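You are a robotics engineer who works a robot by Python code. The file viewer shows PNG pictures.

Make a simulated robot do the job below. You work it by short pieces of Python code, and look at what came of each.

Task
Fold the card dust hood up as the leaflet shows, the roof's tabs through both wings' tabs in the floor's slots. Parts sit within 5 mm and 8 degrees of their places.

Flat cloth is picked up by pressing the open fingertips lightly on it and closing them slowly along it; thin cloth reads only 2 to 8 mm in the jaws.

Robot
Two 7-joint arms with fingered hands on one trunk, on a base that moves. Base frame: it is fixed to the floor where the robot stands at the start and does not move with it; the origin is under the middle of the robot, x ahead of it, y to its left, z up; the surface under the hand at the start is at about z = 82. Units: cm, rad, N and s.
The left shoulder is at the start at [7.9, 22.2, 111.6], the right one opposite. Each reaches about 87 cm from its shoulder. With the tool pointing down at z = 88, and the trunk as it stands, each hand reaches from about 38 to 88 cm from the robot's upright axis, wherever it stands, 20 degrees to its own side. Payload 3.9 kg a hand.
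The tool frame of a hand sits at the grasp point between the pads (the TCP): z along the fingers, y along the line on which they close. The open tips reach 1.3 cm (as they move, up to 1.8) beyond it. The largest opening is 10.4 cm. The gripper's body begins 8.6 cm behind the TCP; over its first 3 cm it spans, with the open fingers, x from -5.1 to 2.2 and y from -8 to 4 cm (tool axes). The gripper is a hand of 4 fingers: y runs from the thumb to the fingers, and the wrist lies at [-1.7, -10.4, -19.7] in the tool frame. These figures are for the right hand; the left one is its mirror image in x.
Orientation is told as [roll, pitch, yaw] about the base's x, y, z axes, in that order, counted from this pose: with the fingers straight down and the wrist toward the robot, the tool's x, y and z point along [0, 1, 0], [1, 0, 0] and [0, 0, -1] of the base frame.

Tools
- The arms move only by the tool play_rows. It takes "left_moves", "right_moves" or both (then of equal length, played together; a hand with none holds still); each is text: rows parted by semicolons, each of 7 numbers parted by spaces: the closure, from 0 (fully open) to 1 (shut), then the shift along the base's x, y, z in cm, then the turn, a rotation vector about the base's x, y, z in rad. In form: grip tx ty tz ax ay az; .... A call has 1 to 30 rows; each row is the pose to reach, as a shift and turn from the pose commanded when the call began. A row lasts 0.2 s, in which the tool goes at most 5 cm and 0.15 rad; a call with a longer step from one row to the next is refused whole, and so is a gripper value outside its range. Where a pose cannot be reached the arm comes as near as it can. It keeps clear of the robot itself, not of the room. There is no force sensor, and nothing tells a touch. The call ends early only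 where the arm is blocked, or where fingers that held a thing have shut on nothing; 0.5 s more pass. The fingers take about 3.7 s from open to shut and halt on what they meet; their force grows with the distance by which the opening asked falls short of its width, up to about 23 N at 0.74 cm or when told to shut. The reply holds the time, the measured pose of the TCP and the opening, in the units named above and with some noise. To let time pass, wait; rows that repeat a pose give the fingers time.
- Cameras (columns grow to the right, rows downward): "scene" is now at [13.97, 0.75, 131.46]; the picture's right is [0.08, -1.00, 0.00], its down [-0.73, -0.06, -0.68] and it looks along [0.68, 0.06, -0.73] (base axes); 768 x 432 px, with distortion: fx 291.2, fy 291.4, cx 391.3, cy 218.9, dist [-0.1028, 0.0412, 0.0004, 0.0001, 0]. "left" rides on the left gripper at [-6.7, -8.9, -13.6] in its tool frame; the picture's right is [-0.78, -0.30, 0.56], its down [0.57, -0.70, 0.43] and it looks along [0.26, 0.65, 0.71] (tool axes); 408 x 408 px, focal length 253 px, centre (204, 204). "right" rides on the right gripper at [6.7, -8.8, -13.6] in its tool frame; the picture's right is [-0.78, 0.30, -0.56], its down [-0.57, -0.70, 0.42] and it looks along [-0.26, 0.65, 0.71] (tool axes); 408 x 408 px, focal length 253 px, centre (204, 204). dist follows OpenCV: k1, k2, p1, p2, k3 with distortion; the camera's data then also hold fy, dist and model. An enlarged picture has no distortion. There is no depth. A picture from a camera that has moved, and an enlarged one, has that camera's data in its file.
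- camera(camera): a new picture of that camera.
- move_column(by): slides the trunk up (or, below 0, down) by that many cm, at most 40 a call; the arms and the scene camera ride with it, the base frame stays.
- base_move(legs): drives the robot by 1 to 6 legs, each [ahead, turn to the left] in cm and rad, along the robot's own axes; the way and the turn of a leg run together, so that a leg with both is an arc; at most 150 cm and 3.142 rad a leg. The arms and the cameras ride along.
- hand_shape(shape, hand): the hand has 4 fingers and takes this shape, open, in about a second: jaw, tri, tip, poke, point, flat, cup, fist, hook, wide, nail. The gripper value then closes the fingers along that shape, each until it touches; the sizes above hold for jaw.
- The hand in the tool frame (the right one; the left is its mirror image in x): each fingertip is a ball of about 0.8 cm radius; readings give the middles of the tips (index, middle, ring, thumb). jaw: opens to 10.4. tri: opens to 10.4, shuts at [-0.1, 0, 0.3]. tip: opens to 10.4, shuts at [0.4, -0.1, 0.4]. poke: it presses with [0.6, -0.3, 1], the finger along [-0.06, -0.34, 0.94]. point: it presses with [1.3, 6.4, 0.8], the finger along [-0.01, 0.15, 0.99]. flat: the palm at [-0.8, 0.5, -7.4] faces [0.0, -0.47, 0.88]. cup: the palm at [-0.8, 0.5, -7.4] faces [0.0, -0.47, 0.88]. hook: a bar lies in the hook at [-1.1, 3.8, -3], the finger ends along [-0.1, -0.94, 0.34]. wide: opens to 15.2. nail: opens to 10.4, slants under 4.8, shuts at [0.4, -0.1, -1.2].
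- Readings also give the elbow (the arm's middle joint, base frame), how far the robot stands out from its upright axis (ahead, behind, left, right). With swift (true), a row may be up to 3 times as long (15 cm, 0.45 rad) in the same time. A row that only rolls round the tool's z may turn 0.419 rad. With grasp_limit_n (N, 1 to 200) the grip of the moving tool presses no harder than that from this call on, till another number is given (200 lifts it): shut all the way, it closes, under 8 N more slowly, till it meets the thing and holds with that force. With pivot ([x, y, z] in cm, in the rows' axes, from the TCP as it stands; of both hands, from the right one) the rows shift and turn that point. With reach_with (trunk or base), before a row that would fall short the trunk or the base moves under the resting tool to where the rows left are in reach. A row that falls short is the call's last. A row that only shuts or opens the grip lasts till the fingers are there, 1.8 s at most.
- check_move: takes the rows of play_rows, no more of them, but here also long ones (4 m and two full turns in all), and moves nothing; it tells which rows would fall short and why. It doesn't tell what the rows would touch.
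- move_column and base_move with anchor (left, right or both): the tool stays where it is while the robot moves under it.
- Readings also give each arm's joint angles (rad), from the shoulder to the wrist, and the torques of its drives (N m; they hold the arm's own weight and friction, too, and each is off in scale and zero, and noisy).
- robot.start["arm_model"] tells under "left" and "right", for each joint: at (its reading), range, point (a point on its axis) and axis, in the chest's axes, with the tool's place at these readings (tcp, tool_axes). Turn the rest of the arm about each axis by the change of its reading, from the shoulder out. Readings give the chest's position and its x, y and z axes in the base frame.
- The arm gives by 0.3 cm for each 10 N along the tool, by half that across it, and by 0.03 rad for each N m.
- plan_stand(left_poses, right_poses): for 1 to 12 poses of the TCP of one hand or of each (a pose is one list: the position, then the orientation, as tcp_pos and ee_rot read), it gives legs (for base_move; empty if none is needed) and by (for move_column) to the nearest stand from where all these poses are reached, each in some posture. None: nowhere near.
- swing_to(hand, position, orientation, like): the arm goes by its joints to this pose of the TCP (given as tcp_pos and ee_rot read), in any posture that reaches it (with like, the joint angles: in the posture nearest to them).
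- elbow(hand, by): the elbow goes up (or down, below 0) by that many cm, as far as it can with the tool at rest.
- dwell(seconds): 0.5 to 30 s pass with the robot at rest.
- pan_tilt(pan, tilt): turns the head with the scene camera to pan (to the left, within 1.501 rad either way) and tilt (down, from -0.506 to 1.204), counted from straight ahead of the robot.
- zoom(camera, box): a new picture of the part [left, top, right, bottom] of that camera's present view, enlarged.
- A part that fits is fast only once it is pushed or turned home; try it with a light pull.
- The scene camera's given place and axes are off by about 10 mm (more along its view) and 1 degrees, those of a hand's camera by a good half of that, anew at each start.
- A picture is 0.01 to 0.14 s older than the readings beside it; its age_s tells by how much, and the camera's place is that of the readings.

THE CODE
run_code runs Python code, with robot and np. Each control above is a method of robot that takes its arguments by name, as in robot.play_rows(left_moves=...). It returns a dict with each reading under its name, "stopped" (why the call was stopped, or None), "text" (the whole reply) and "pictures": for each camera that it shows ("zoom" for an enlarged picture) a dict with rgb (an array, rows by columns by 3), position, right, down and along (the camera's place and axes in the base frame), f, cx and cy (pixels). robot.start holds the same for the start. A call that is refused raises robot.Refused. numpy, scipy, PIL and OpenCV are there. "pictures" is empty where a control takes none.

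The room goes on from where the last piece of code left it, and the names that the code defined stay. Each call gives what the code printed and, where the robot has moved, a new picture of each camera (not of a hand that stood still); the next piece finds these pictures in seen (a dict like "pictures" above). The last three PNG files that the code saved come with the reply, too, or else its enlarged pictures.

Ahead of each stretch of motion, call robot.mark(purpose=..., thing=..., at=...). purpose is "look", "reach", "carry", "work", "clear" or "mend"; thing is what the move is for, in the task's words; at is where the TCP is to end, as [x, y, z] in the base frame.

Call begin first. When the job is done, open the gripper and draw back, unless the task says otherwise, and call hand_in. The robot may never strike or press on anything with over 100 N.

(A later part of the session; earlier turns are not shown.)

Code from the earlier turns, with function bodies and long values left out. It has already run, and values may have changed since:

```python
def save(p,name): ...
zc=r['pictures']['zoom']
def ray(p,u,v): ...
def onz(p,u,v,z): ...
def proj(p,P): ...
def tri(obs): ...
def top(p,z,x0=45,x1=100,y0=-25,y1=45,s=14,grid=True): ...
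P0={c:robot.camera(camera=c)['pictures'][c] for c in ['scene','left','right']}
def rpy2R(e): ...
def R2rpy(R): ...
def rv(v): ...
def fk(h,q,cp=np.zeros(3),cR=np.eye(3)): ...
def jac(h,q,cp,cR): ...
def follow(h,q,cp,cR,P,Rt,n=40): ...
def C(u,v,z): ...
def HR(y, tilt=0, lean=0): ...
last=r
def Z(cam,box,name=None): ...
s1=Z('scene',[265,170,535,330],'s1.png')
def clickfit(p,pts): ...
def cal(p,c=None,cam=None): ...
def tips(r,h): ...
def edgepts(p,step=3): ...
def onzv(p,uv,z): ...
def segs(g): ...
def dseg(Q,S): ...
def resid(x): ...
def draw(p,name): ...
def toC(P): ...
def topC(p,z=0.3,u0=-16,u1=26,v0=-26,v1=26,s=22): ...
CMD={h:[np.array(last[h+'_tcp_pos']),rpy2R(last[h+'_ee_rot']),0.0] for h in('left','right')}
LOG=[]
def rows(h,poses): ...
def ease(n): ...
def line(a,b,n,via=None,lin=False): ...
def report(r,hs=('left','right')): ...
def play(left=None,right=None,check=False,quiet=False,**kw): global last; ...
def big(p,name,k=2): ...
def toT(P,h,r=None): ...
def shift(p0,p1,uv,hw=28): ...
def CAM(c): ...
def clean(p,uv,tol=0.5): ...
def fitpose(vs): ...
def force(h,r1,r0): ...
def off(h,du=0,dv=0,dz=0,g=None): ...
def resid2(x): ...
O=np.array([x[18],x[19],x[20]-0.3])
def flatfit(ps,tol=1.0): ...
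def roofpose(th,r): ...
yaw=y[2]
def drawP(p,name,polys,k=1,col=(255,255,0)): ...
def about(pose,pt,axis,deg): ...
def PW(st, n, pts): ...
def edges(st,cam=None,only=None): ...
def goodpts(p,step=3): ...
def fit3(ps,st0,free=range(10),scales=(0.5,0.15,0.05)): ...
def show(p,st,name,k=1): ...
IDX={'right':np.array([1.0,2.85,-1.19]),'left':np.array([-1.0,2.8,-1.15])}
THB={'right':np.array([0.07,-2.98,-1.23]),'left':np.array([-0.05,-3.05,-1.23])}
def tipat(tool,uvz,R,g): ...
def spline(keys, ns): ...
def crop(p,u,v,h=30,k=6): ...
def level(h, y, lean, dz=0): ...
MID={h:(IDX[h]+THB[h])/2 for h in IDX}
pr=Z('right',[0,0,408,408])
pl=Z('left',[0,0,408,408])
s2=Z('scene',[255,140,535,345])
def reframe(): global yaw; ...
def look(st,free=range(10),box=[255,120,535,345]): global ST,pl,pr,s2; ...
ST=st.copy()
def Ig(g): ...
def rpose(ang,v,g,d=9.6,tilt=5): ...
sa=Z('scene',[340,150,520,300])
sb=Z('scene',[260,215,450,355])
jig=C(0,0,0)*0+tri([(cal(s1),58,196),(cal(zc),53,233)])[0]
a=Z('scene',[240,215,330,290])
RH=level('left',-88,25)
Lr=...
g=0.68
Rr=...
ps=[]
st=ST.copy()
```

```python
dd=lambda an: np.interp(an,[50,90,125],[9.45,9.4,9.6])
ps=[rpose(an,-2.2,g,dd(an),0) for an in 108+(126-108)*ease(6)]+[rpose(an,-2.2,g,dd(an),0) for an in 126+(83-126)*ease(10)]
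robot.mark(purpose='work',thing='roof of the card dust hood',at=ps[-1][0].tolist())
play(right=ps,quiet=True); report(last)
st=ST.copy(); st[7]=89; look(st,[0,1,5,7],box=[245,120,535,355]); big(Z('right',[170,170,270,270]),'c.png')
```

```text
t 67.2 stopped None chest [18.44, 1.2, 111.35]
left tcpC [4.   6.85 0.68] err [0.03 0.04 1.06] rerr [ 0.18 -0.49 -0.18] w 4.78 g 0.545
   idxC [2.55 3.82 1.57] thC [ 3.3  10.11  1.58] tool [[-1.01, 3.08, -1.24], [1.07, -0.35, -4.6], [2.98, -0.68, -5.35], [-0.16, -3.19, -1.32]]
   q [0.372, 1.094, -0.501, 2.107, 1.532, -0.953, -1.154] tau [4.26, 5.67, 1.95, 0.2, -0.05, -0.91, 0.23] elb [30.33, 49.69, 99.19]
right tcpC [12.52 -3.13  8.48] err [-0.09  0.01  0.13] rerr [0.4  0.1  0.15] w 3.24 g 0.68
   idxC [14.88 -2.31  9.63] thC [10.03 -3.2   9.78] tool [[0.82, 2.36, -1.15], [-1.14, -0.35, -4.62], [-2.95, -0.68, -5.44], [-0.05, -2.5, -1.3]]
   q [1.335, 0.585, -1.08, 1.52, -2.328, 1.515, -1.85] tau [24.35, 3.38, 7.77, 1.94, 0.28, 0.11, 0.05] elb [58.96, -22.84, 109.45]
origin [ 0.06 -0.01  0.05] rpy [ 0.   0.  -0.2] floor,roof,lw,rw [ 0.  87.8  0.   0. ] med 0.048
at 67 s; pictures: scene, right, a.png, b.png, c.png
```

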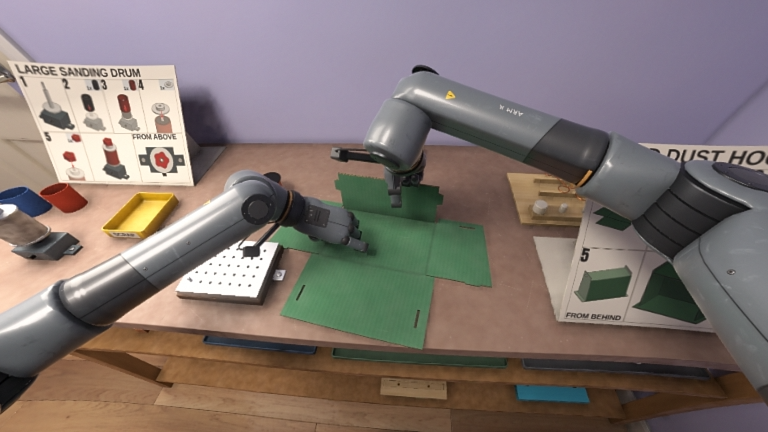

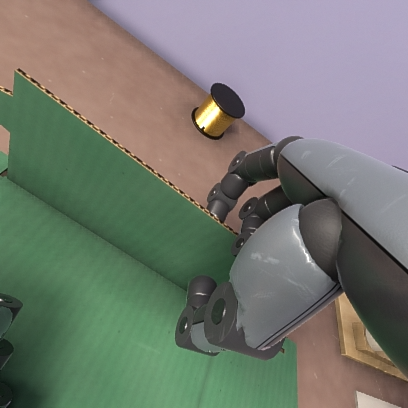

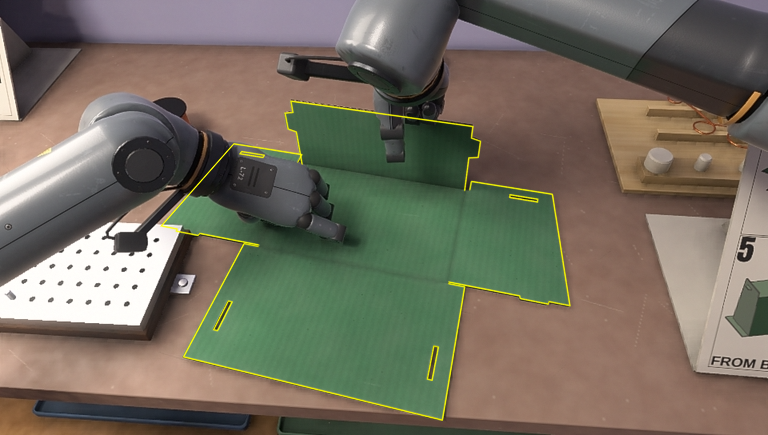

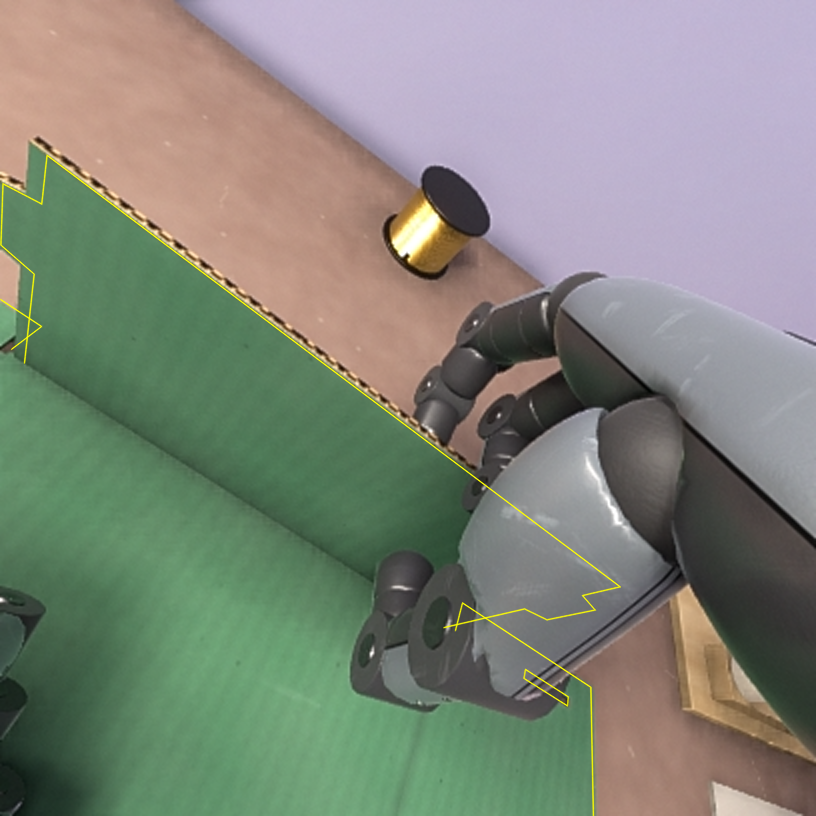

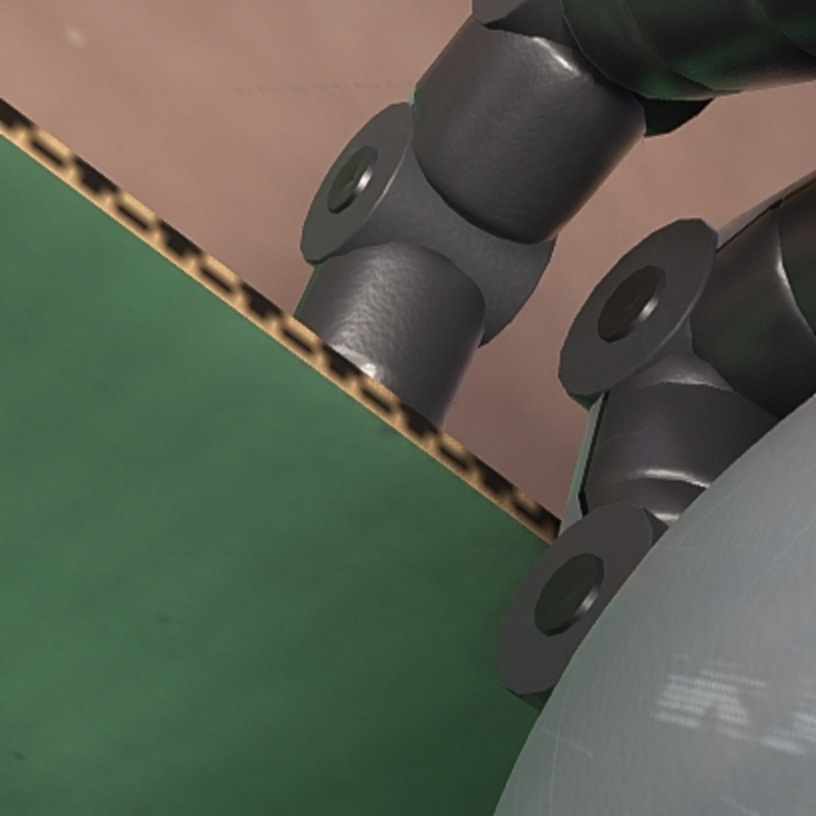

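```python
reframe()
t=[C(14.1,-3.05,8.3),HR(0,0),0.84]
robot.mark(purpose='reach',thing='roof of the card dust hood',at=t[0].tolist())
play(right=line(CMD['right'],t,4)+[[t[0],t[1],1.0]],grasp_limit_n=20)
look(ST,[0,1,5,7],box=[245,120,535,355]); big(Z('right',[150,170,290,340]),'c.png')
print(O,np.degrees(yaw))
S0=cal(P0['scene'],cam='scene'); S=cal(CAM('scene'))
SP={}
SP['copper']=tri([(S0,255,148),(S,269,180)])[0]; SP['silver']=tri([(S0,224,172),(S,231,209)])[0]; SP['gold']=tri([(S0,373,112),(S,408,142)])[0]
print(SP,'left leaflet',onz(S,194,186,81.75),onz(S,224,147,81.75),tri([(S0,158,53),(S,174,65)]),'right leaflet',onz(S,556,326,81.75),onz(S,530,240,81.75),tri([(S0,507,83),(S,595,145)]))
```

```text
t 69.5 stopped None chest [18.44, 1.2, 111.35]
right tcpC [14.14 -3.04  8.42] err [0.04 0.01 0.12] rerr [ 0.29 -0.01  0.  ] w 0.35 g 1.0
   idxC [14.96 -2.26  9.75] thC [13.3  -2.97  9.82] tool [[0.79, 0.82, -1.33], [-1.14, -0.33, -5.32], [-3.0, -0.68, -6.05], [0.08, -0.84, -1.4]]
   q [1.344, 0.571, -1.08, 1.456, -2.327, 1.487, -1.881] tau [24.4, 3.28, 8.47, 2.06, 0.37, 0.1, 0.02] elb [59.08, -21.89, 109.59]
origin [-0.   -0.01  0.05] rpy [ 0.    0.   -0.03] floor,roof,lw,rw [ 0.   86.56  0.    0.  ] med 0.044
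[64.53 15.95 81.72] -1.7785648433970764
{'copper': array([79.4 , 44.79, 87.34]), 'silver': array([69.11, 48.96, 86.94]), 'gold': array([104.02,  15.28,  85.45])} left leaflet [79.47 70.48 81.75] [98.26 73.72 81.75] (array([ 93.99,  72.05, 108.18]), [0.10988569647680686, 0.10988569647679898]) right leaflet [ 58.16 -18.58  81.75] [ 77.04 -15.96  81.75] (array([ 72.81, -16.32, 108.  ]), [0.10759340967281465, 0.10759340967282659])
at 70 s; pictures: scene, right, a.png, b.png, c.png
```

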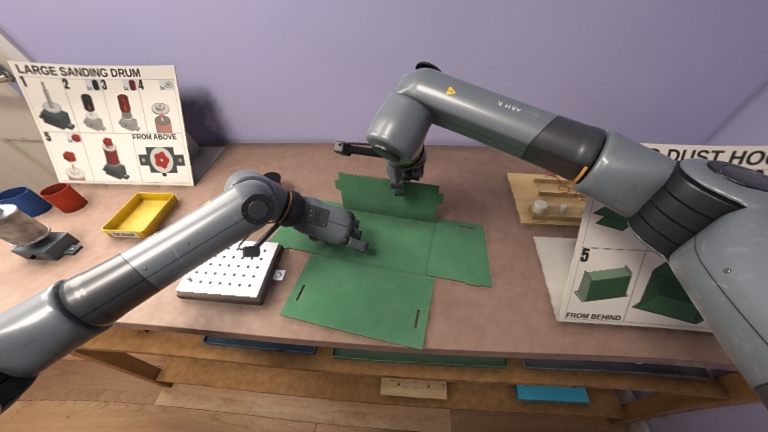

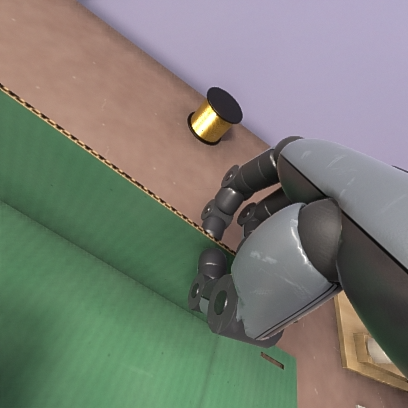

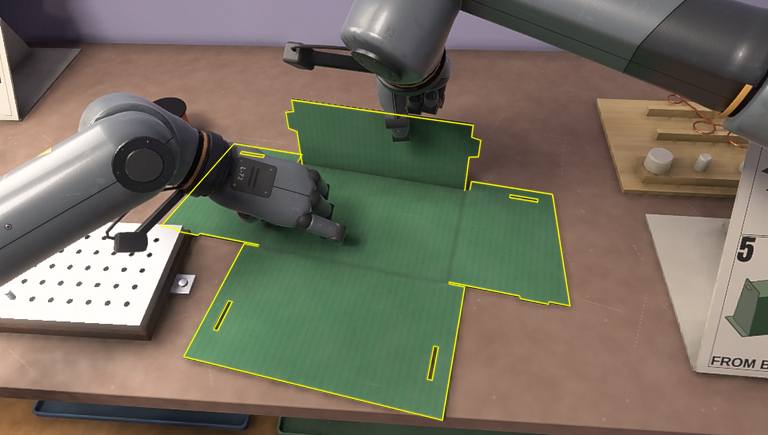

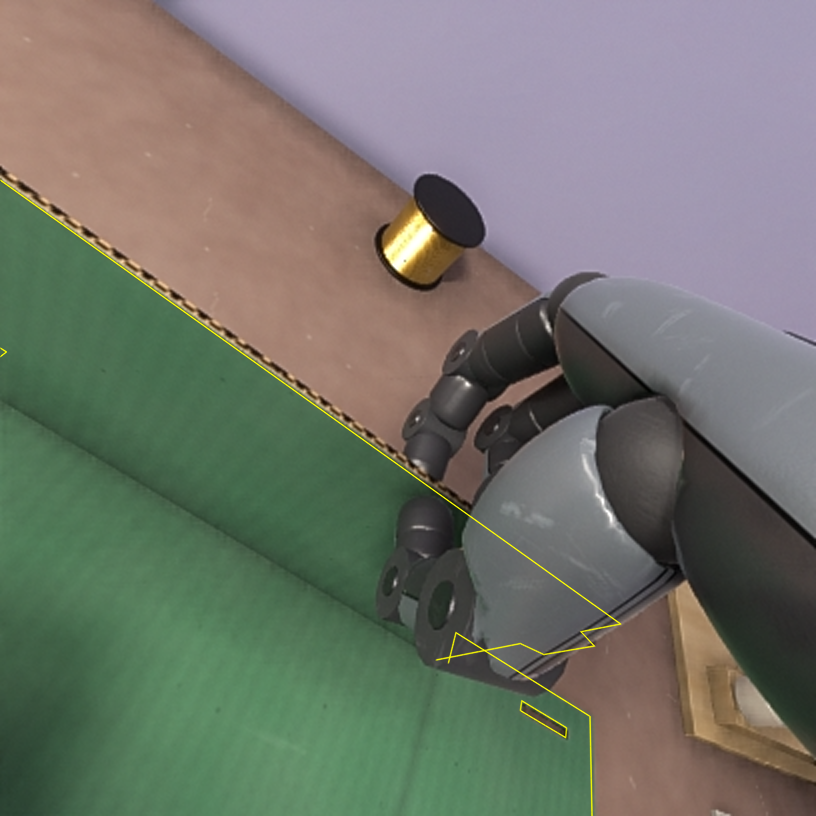

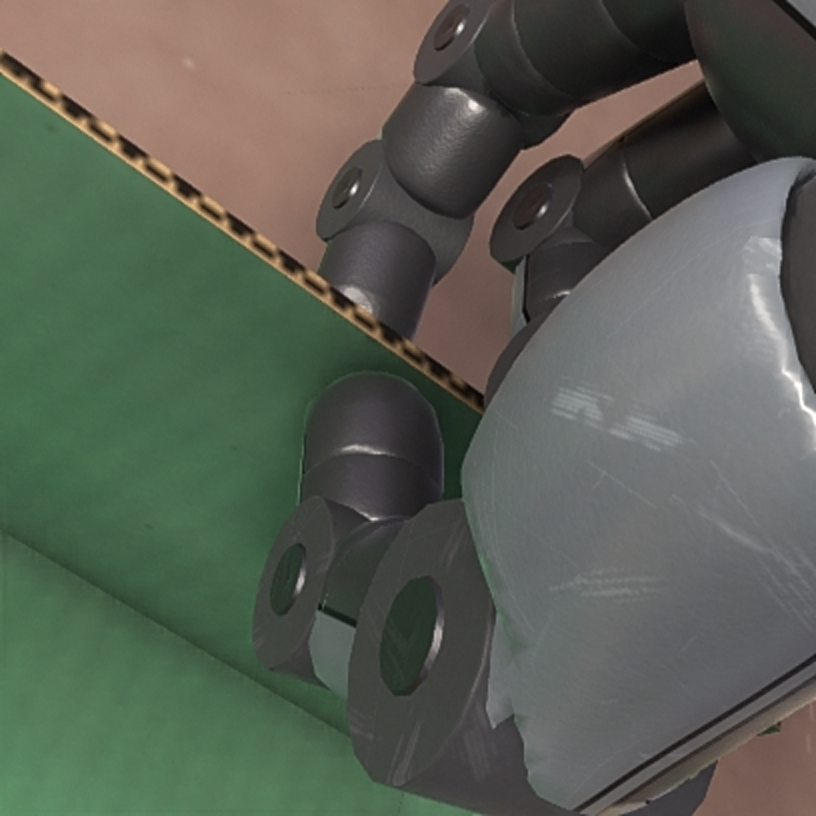

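```python
PIN=np.array([0.43,0,-1.36])
p0=CMD['right'][0]+CMD['right'][1]@PIN
k1=[p0-HR(-13)@PIN,HR(-13),1.0]
l1_=tipat(MID['left'],(3,7,5.0),CMD['left'][1],0.545)
Oold,yold=O.copy(),yaw
O[:2]=[68,11.5]; yaw=np.radians(6)
k2=tipat(PIN,(12.6,-2.6,13.5),HR(-20,-5),1.0)
Rr=line(CMD['right'],k1,4)+line(k1,k2,13)
TB=THB['left']
Lr=spline([CMD['left'],l1_,tipat(TB,(10.3,25,7.5),HR(-90,-27),0.545)],[4,13])
if play(Lr,Rr,check=True):
    robot.mark(purpose='reach',thing='left wing of the card dust hood',at=Lr[-1][0].tolist())
    play(Lr,Rr)
    st=np.r_[C(0,0.5,1.7),0,-8.5,4,2,87,0,0]; look(st,box=[245,110,535,345])
```

```text
every row is in reach
left fingertips at the last pose, as now bent (base frame): [[75.3, 31.7, 92.2], [76.9, 36.6, 93.6], [78.7, 37.4, 94.2], [75.7, 37.5, 89.4]]
right fingertips at the last pose, as now bent (base frame): [[81.7, 10.4, 95.2], [79.9, 8.9, 99.1], [79.0, 7.1, 100.0], [80.0, 10.1, 95.2]]
t 73.9 stopped None chest [18.61, 1.2, 111.43]
left tcpC [10.51 21.68  7.91] err [0.18 0.14 0.04] rerr [-0.04 -0.06 -0.03] w 4.71 g 0.545
   idxC [ 9.49 19.54 10.24] thC [10.41 25.08  7.66] tool [[-1.02, 2.97, -1.1], [1.07, -0.35, -4.6], [2.98, -0.68, -5.35], [-0.11, -3.14, -1.33]]
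   q [0.808, 0.878, -0.344, 1.098, 2.091, -1.627, -1.354] tau [17.17, 9.11, 6.67, 4.32, 0.67, 0.26, 0.21] elb [41.55, 45.25, 102.25]
right tcpC [12.52 -2.97 12.05] err [-0.05  0.07 -0.1 ] rerr [ 0.31  0.29 -0.25] w 0.25 g 1.0
   idxC [13.3  -2.41 13.44] thC [11.82 -2.58 13.48] tool [[0.81, 0.65, -1.34], [-1.1, -0.25, -5.7], [-3.03, -0.59, -6.44], [0.14, -0.67, -1.49]]
   q [1.401, 0.588, -1.068, 1.456, -2.388, 1.634, -1.73] tau [25.59, 4.42, 8.58, 1.8, -0.28, 0.02, 0.14] elb [59.33, -22.09, 111.42]
origin [-0.65  2.23  1.85] rpy [ 0.46 -7.56 -9.75] floor,roof,lw,rw [ 1.88 79.63  0.23  1.15] med 0.045
at 74 s; pictures: scene, right, left, a.png, b.png, c.png
```

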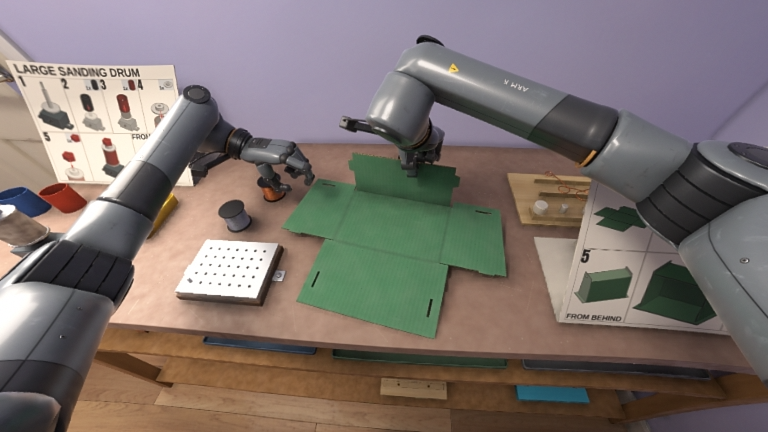

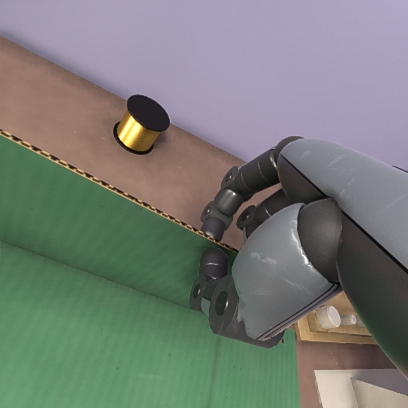

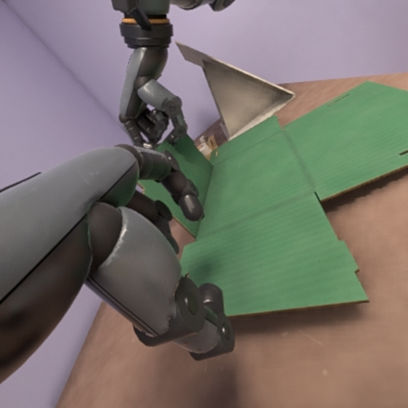

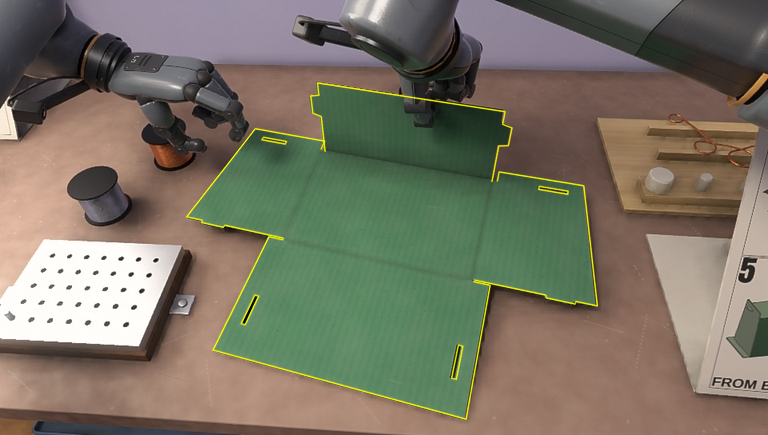

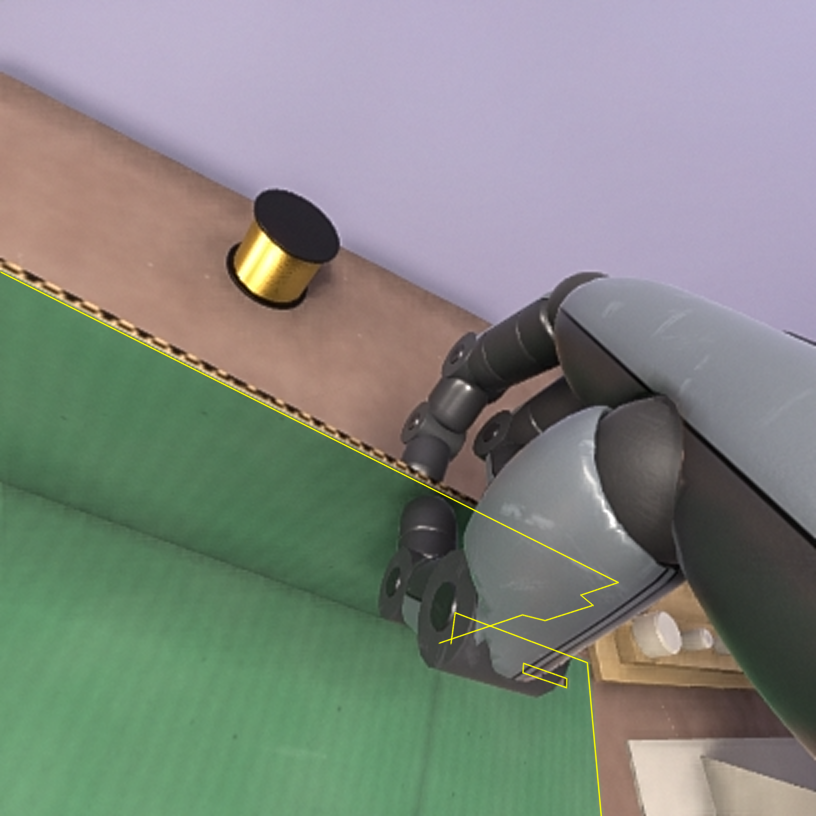

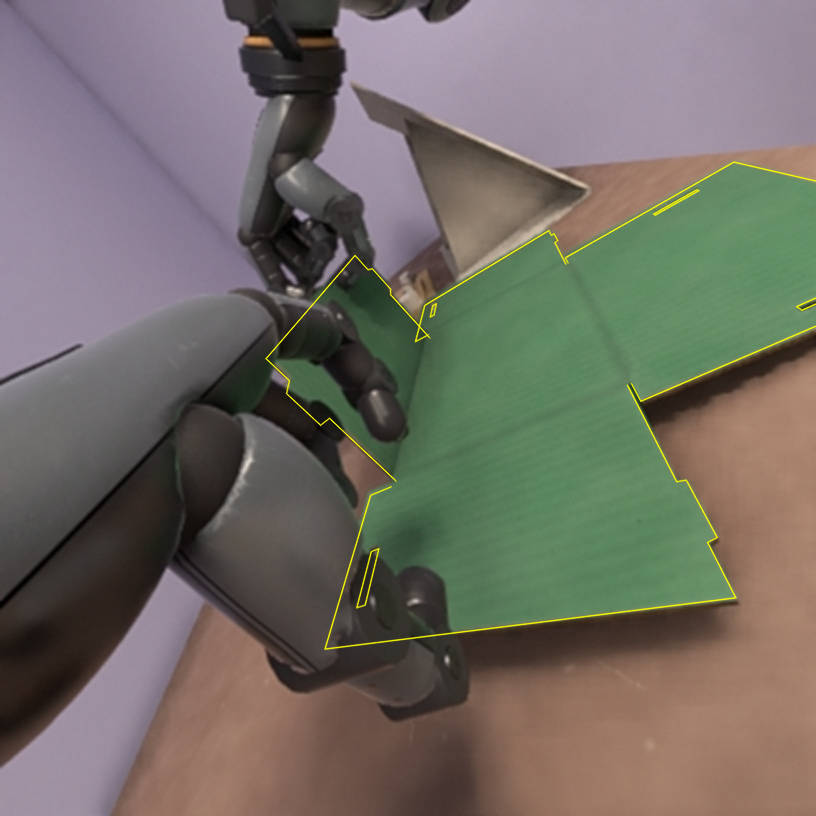

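```python
reframe(); q=cal(s2); Rl=rpy2R(last['left_ee_rot']); Pl=np.array(last['left_tcp_pos'])
sil=[]
for uv in [(178,152),(168,146),(153,132),(140,112),(128,101),(105,92),(88,88)]:
    o,d=ray(q,*uv); X=o+d*((Pl-o)@Rl[:,0])/(d@Rl[:,0]); sil.append(toT(X,'left'))
sil=np.array(sil); print(sil)
E=toC(PW(ST,'lw',[(10.5,22.08,0.0),(10.5,15,0.3),(10.5,11,0.16)])); print(E,'spools',toC(SP['copper']),toC(SP['silver']))
p=tipat(TB,(E[0][0],23.3,2.1),HR(-86,-25),0.545); print(toC(p[0]+sil@p[1].T)); print('index',toC(p[0]+p[1]@IDX['left']))
print('roof crease',toC(PW(ST,'back',[(13.82,0,0.16)])),'pinch',toC(CMD['right'][0]+CMD['right'][1]@PIN),'floor edge',toC(PW(ST,'floor',[(-14.2,0,0)])))
```

```text
[[ -0.    -6.6   -1.29]
 [  0.    -7.06  -2.55]
 [  0.    -7.11  -4.98]
 [  0.    -6.2   -7.84]
 [  0.    -6.27  -9.58]
 [ -0.    -7.8  -11.61]
 [ -0.    -9.23 -12.85]]
[[10.38 22.08  3.45]
 [10.35 15.    3.66]
 [10.38 11.    3.47]] spools [10.21 31.88  5.62] [-0.33 35.36  5.22]
[[10.2  26.35  0.73]
 [10.13 27.3   1.68]
 [10.06 28.37  3.86]
 [10.03 28.75  6.84]
 [ 9.97 29.55  8.38]
 [ 9.82 31.79  9.58]
 [ 9.69 33.6  10.09]]
index [ 9.83 17.58  4.7 ]
roof crease [[13.68 -0.    3.82]] pinch [13.87 -2.51 13.5 ] floor edge [[-14.13  -0.     0.43]]
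at 74 s; pictures: none, as the robot has not moved
```

```python
k=about(off('right',du=0.3,dv=-2.5),(14.17,-5.0,13.5),(0,0,1),9)
Lr=line(CMD['left'],tipat(TB,(8.8,21.8,5.2),HR(-82,-25),0.545),8)
robot.mark(purpose='reach',thing='left wing of the card dust hood',at=Lr[-1][0].tolist())
play(Lr,line(CMD['right'],k,8))
st=ST.copy(); st[:2]=C(0.3,-3.4,0)[:2]; st[5]+=4; look(st,box=[245,110,535,345])
```

```text
t 75.9 stopped None chest [18.62, 1.19, 111.43]
left tcpC [ 9.41 18.62  5.51] err [0.1  0.25 0.06] rerr [-0.02 -0.21  0.02] w 4.71 g 0.545
   idxC [ 8.7  16.27  7.76] thC [ 8.82 21.98  5.38] tool [[-1.02, 2.97, -1.1], [1.07, -0.35, -4.6], [2.98, -0.68, -5.35], [-0.11, -3.14, -1.33]]
   q [0.855, 0.796, -0.396, 1.038, 2.019, -1.607, -1.389] tau [17.65, 7.67, 6.3, 4.38, 0.54, 0.3, 0.26] elb [43.02, 43.19, 101.84]
right tcpC [14.23 -5.36 12.11] err [-0.06  0.09 -0.04] rerr [-0.05  0.13 -0.28] w 0.12 g 1.0
   idxC [14.78 -4.56 13.5 ] thC [13.42 -5.22 13.53] tool [[0.81, 0.65, -1.34], [-1.1, -0.25, -5.7], [-3.06, -0.42, -6.41], [0.11, -0.69, -1.49]]
   q [1.354, 0.724, -1.058, 1.569, -2.34, 1.513, -1.866] tau [25.47, 4.94, 9.4, 1.68, -0.23, -0.05, 0.25] elb [58.66, -26.22, 111.78]
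origin [ 0.15 -4.55  1.64] rpy [ 0.49 -7.97  8.63] floor,roof,lw,rw [ 1.76 79.52  0.19  1.05] med 0.031
at 76 s; pictures: scene, right, left, a.png, b.png, c.png
```

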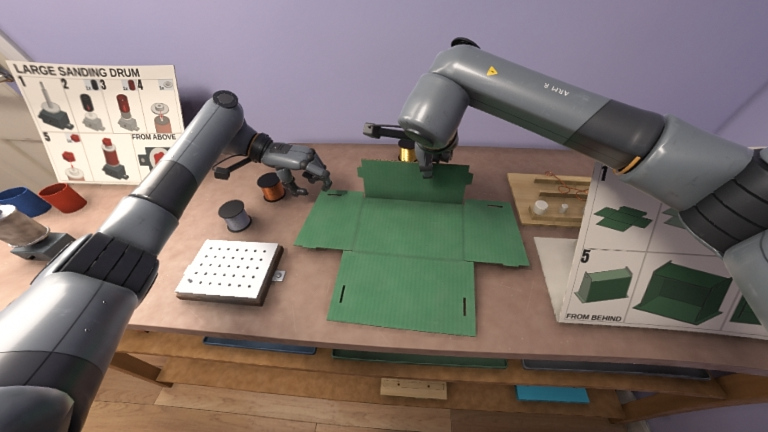

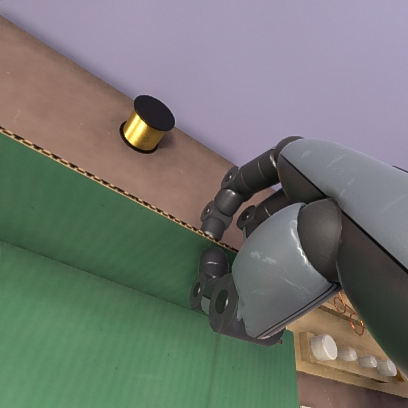

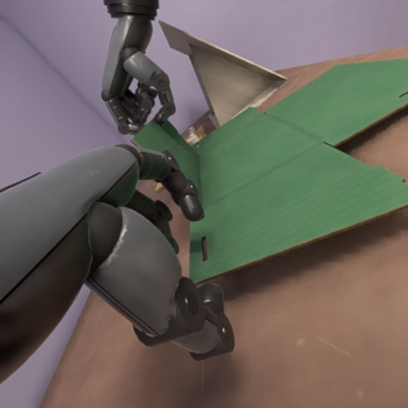

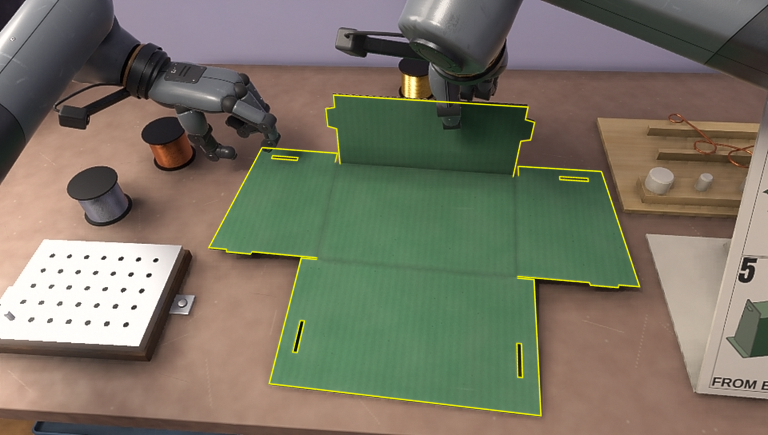

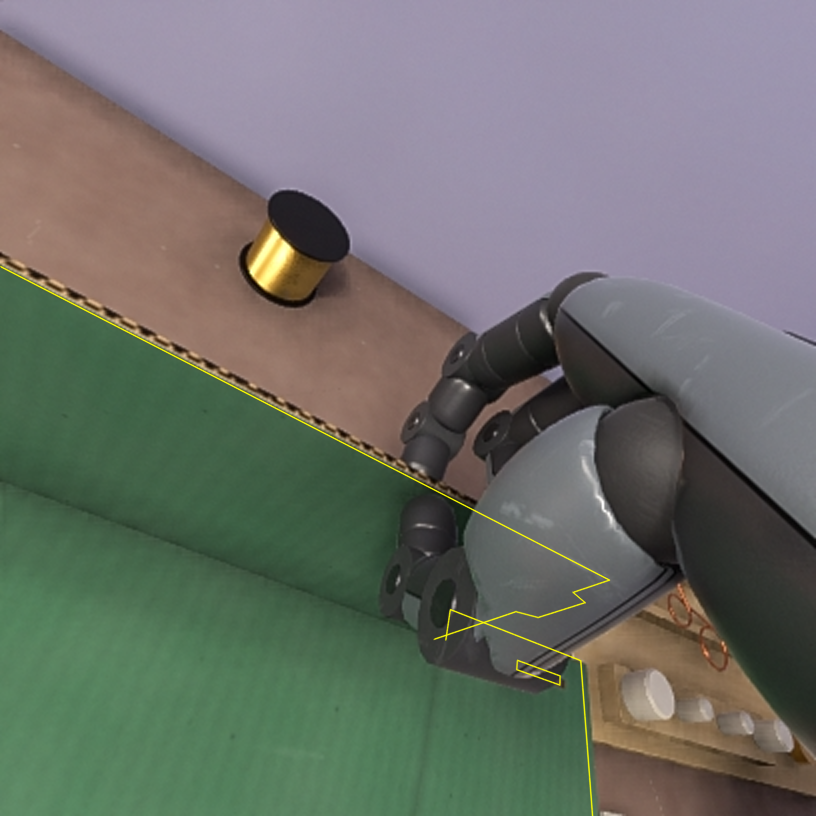

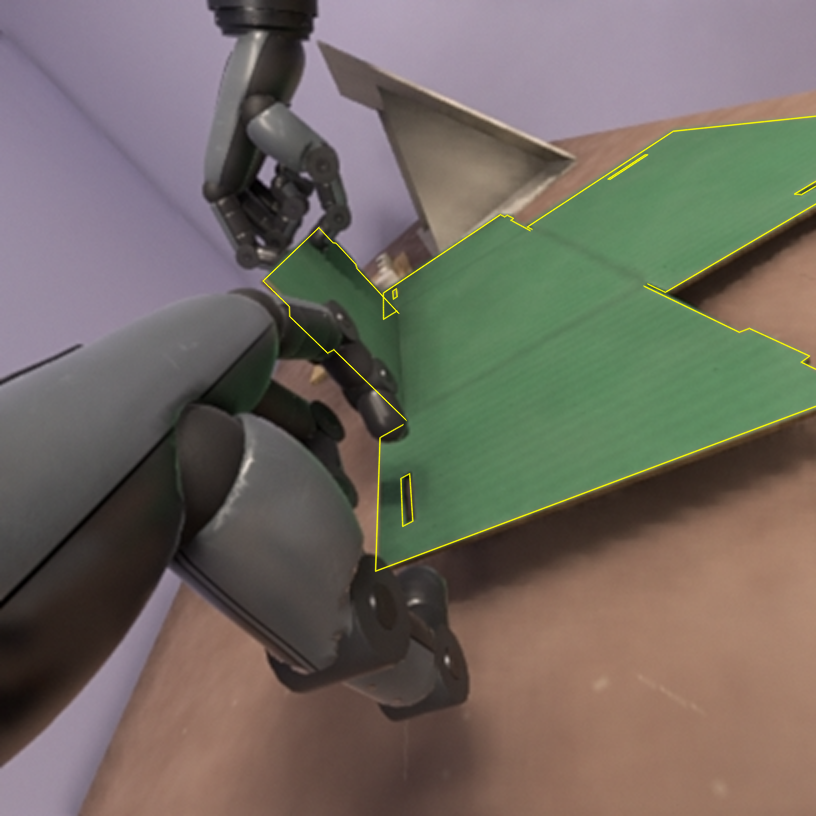

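```python
reframe(); print(toC(PW(ST,'lw',[(11,22.0,0.0),(10,15.4,0.3)])),toC(CMD['right'][0]+CMD['right'][1]@PIN),toC(CMD['left'][0]+CMD['left'][1]@TB))
RL=HR(-88,-28)
Lr=spline([CMD['left'],tipat(TB,(11.0,23.4,2.45),RL,0.545),tipat(TB,(10.9,20.9,2.2),RL,0.545)],[5,4])
robot.mark(purpose='reach',thing='left wing of the card dust hood',at=Lr[-1][0].tolist())
play(Lr)
look(ST,box=[245,110,535,345]); Z('scene',[270,150,380,220],'b.png')
```

```text
[[10.86 22.    3.38]
 [ 9.84 15.4   3.46]] [13.79 -2.56 13.5 ] [12.5  24.75  5.2 ]
t 78.2 stopped None chest [18.62, 1.26, 111.36]
left tcpC [11.13 17.54  2.82] err [0.08 0.09 0.19] rerr [ 0.01  0.21 -0.01] w 4.71 g 0.545
   idxC [10.19 15.4   5.19] thC [10.9  20.93  2.52] tool [[-1.02, 2.97, -1.1], [1.07, -0.35, -4.6], [2.98, -0.68, -5.35], [-0.11, -3.14, -1.33]]
   q [0.724, 0.801, -0.408, 1.222, 2.054, -1.445, -1.335] tau [17.31, 6.88, 7.23, 4.15, 0.63, 0.35, 0.15] elb [40.92, 44.14, 98.96]
origin [-0.02 -0.01  1.66] rpy [ 0.63 -8.03  0.16] floor,roof,lw,rw [ 2.11 79.68  0.1   1.32] med 0.031
at 78 s; pictures: scene, left, a.png, c.png, b.png
```

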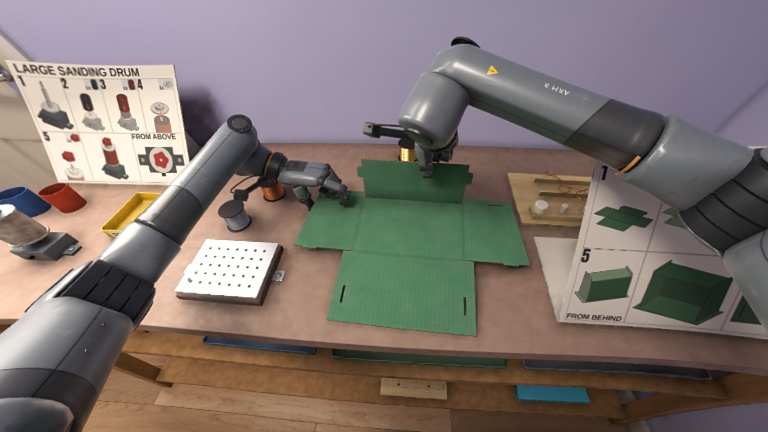

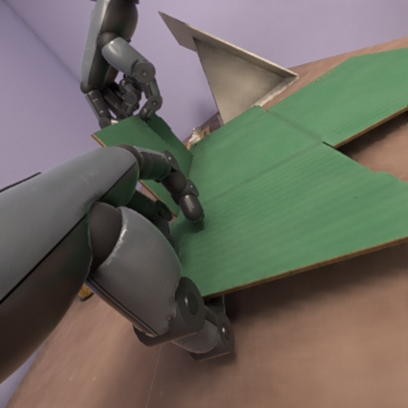

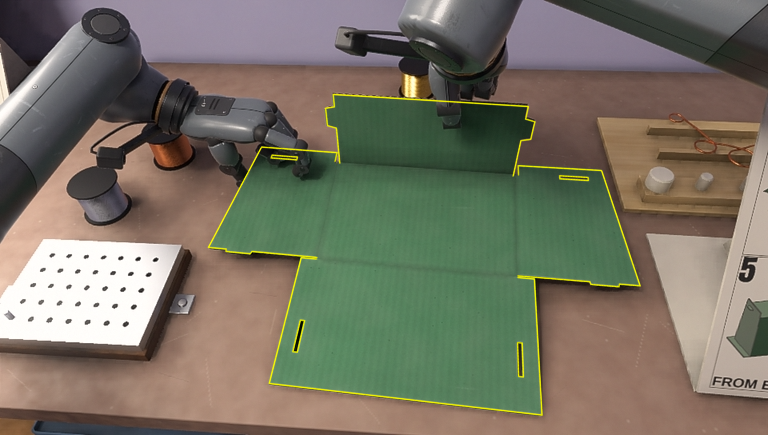

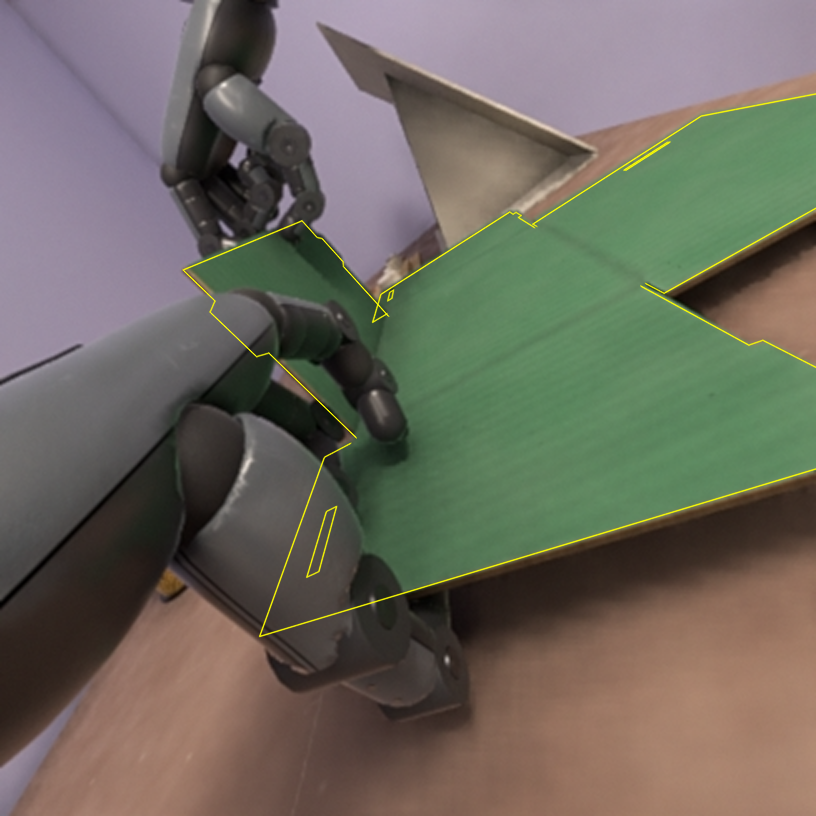

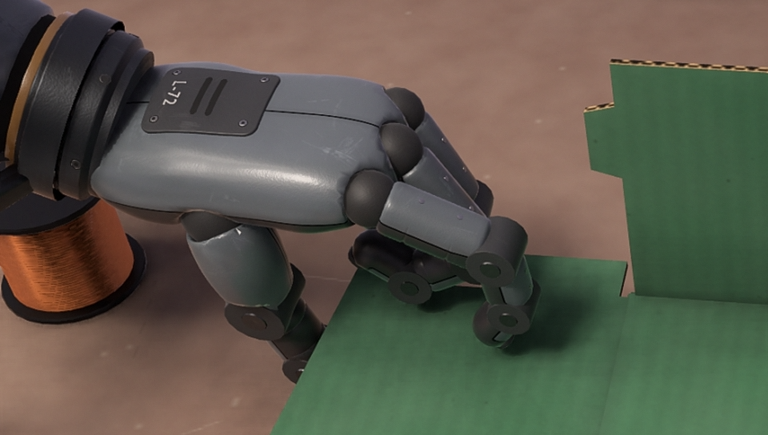

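```python
Rr=spline([CMD['right'],tipat(PIN,(15.3,-2.56,9.6),HR(-10,6),1.0),tipat(PIN,(15.0,-2.56,8.95),HR(-10,5),1.0),tipat(PIN,(13.8,-2.56,8.9),HR(-10,0),1.0)],[7,3,4])
Lr=line(CMD['left'],tipat(TB,(11.0,20.7,2.1),HR(-88,-22),0.545),9)
robot.mark(purpose='work',thing='left wing of the card dust hood',at=Rr[-1][0].tolist())
play(Lr,Rr)
print(force('right',LOG[-1][0],LOG[-2][0]))
st=ST.copy(); st[2]=O[2]+0.05; st[3:5]=0; st[6:]=[0,90,17,0]; look(st,[0,1,5,7,8],box=[265,120,545,345])
```

```text
t 82.0 stopped None chest [18.46, 1.18, 111.22]
left tcpC [11.13 17.23  2.39] err [-0.03  0.    0.22] rerr [-0.22 -0.08  0.12] w 4.73 g 0.545
   idxC [10.19 14.86  4.53] thC [10.89 20.63  2.43] tool [[-1.02, 2.97, -1.1], [1.07, -0.35, -4.6], [2.98, -0.68, -5.35], [-0.11, -3.14, -1.33]]
   q [0.74, 0.817, -0.456, 1.281, 1.983, -1.415, -1.278] tau [17.63, 7.11, 8.1, 5.15, 0.74, 0.44, 0.25] elb [40.95, 44.44, 99.33]
right tcpC [13.75 -2.79  8.25] err [0.03 0.19 0.71] rerr [ 0.33 -0.14  0.14] w 0.33 g 1.0
   idxC [14.65 -2.11  9.55] thC [13.18 -2.56  9.76] tool [[0.83, 0.77, -1.3], [-1.1, -0.25, -5.7], [-3.06, -0.42, -6.41], [0.14, -0.6, -1.51]]
   q [1.297, 0.686, -1.054, 1.491, -2.316, 1.468, -1.908] tau [15.09, 4.25, 3.21, 1.18, 1.01, 0.98, -0.15] elb [58.49, -25.8, 109.3]
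[ -2.57  -1.13 -16.29]
origin [-0.43  0.07  0.05] rpy [0.   0.   0.37] floor,roof,lw,rw [ 0.   85.51 17.96  0.  ] med 0.046
at 82 s; pictures: scene, right, left, a.png, b.png, c.png
```

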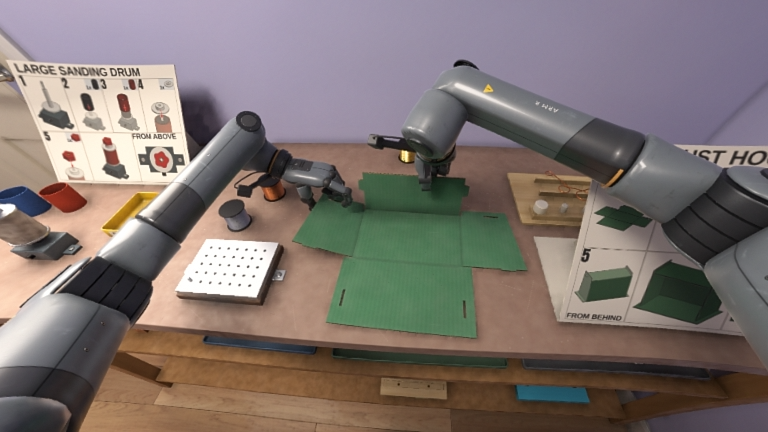

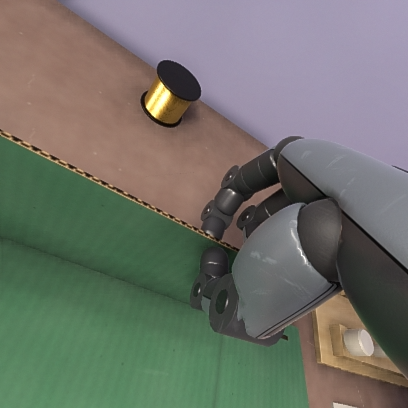

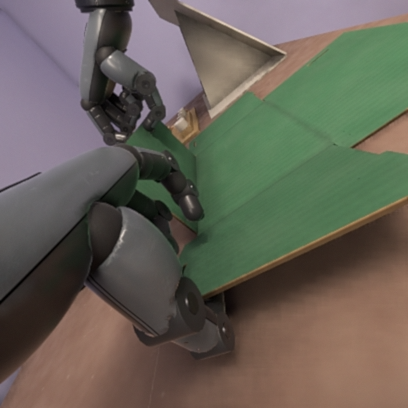

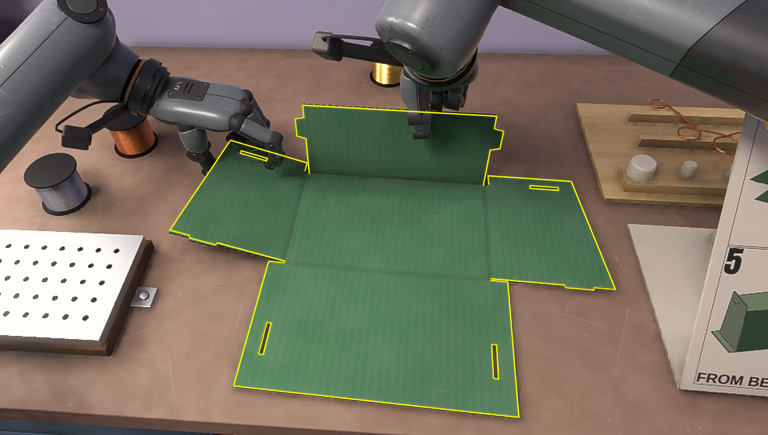

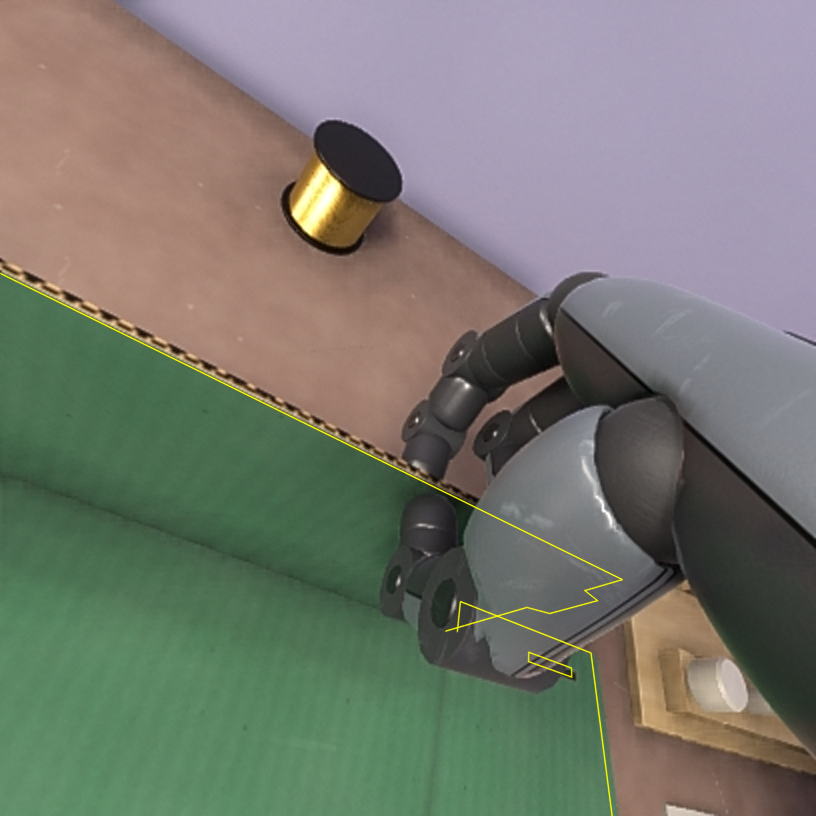

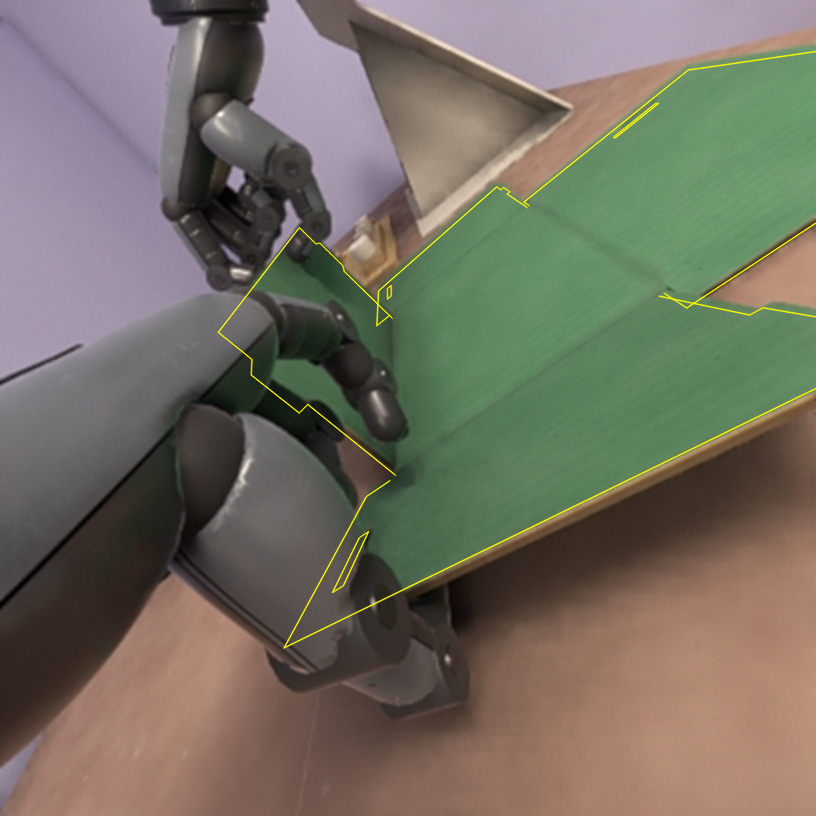

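```python
reframe(); B=toC(CMD['left'][0]+CMD['left'][1]@TB); a0=np.degrees(np.arctan2(B[2]-.2,B[1]-11)); d0=np.hypot(B[2]-.2,B[1]-11); print(B,a0,d0)
RL=CMD['left'][1].copy()
def lpose(an,d=9.8,u=None): a_=np.radians(an); return tipat(TB,(B[0] if u is None else u,11+d*np.cos(a_),.2+d*np.sin(a_)),RL,0.545)
Lr=[lpose(a0+(72-a0)*s,d0+(9.75-d0)*s) for s in ease(14)]
robot.mark(purpose='work',thing='left wing of the card dust hood',at=Lr[-1][0].tolist())
play(Lr,line(CMD['right'],off('right',du=-0.55,dz=0.05),8))
st=ST.copy(); st[6:]=[0,90,77,0]; look(st,box=[265,110,545,345])
```

```text
[11.56 20.55  2.1 ] 11.25010800297947 9.738986409218187
t 85.5 stopped None chest [18.45, 1.17, 111.24]
left tcpC [11.71 10.57  9.73] err [0.02 0.03 0.19] rerr [-0.21 -0.19  0.34] w 4.81 g 0.545
   idxC [10.77  8.2  11.87] thC [11.57 14.16  9.74] tool [[-1.02, 2.97, -1.1], [1.07, -0.35, -4.6], [2.98, -0.68, -5.35], [-0.02, -3.32, -1.37]]
   q [0.826, 0.822, -0.478, 1.457, 1.969, -1.344, -1.042] tau [16.97, 6.14, 8.16, 4.25, 0.42, 0.66, 0.19] elb [42.5, 43.91, 100.91]
right tcpC [13.78 -2.92  8.4 ] err [0.19 0.23 0.81] rerr [ 0.21 -0.19  0.14] w 0.36 g 1.0
   idxC [14.6  -2.31  9.71] thC [13.1  -2.7   9.85] tool [[0.75, 0.71, -1.31], [-1.1, -0.25, -5.7], [-3.06, -0.42, -6.41], [0.1, -0.7, -1.45]]
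   q [1.295, 0.693, -1.058, 1.513, -2.318, 1.478, -1.895] tau [15.08, 3.51, 3.89, 1.14, 1.22, 0.81, -0.16] elb [58.42, -25.71, 109.58]
origin [-0.05  0.04  0.01] rpy [0.26 0.03 0.1 ] floor,roof,lw,rw [ 0.6  89.06 78.86  1.49] med 0.026
at 86 s; pictures: scene, right, left, a.png, b.png, c.png
```

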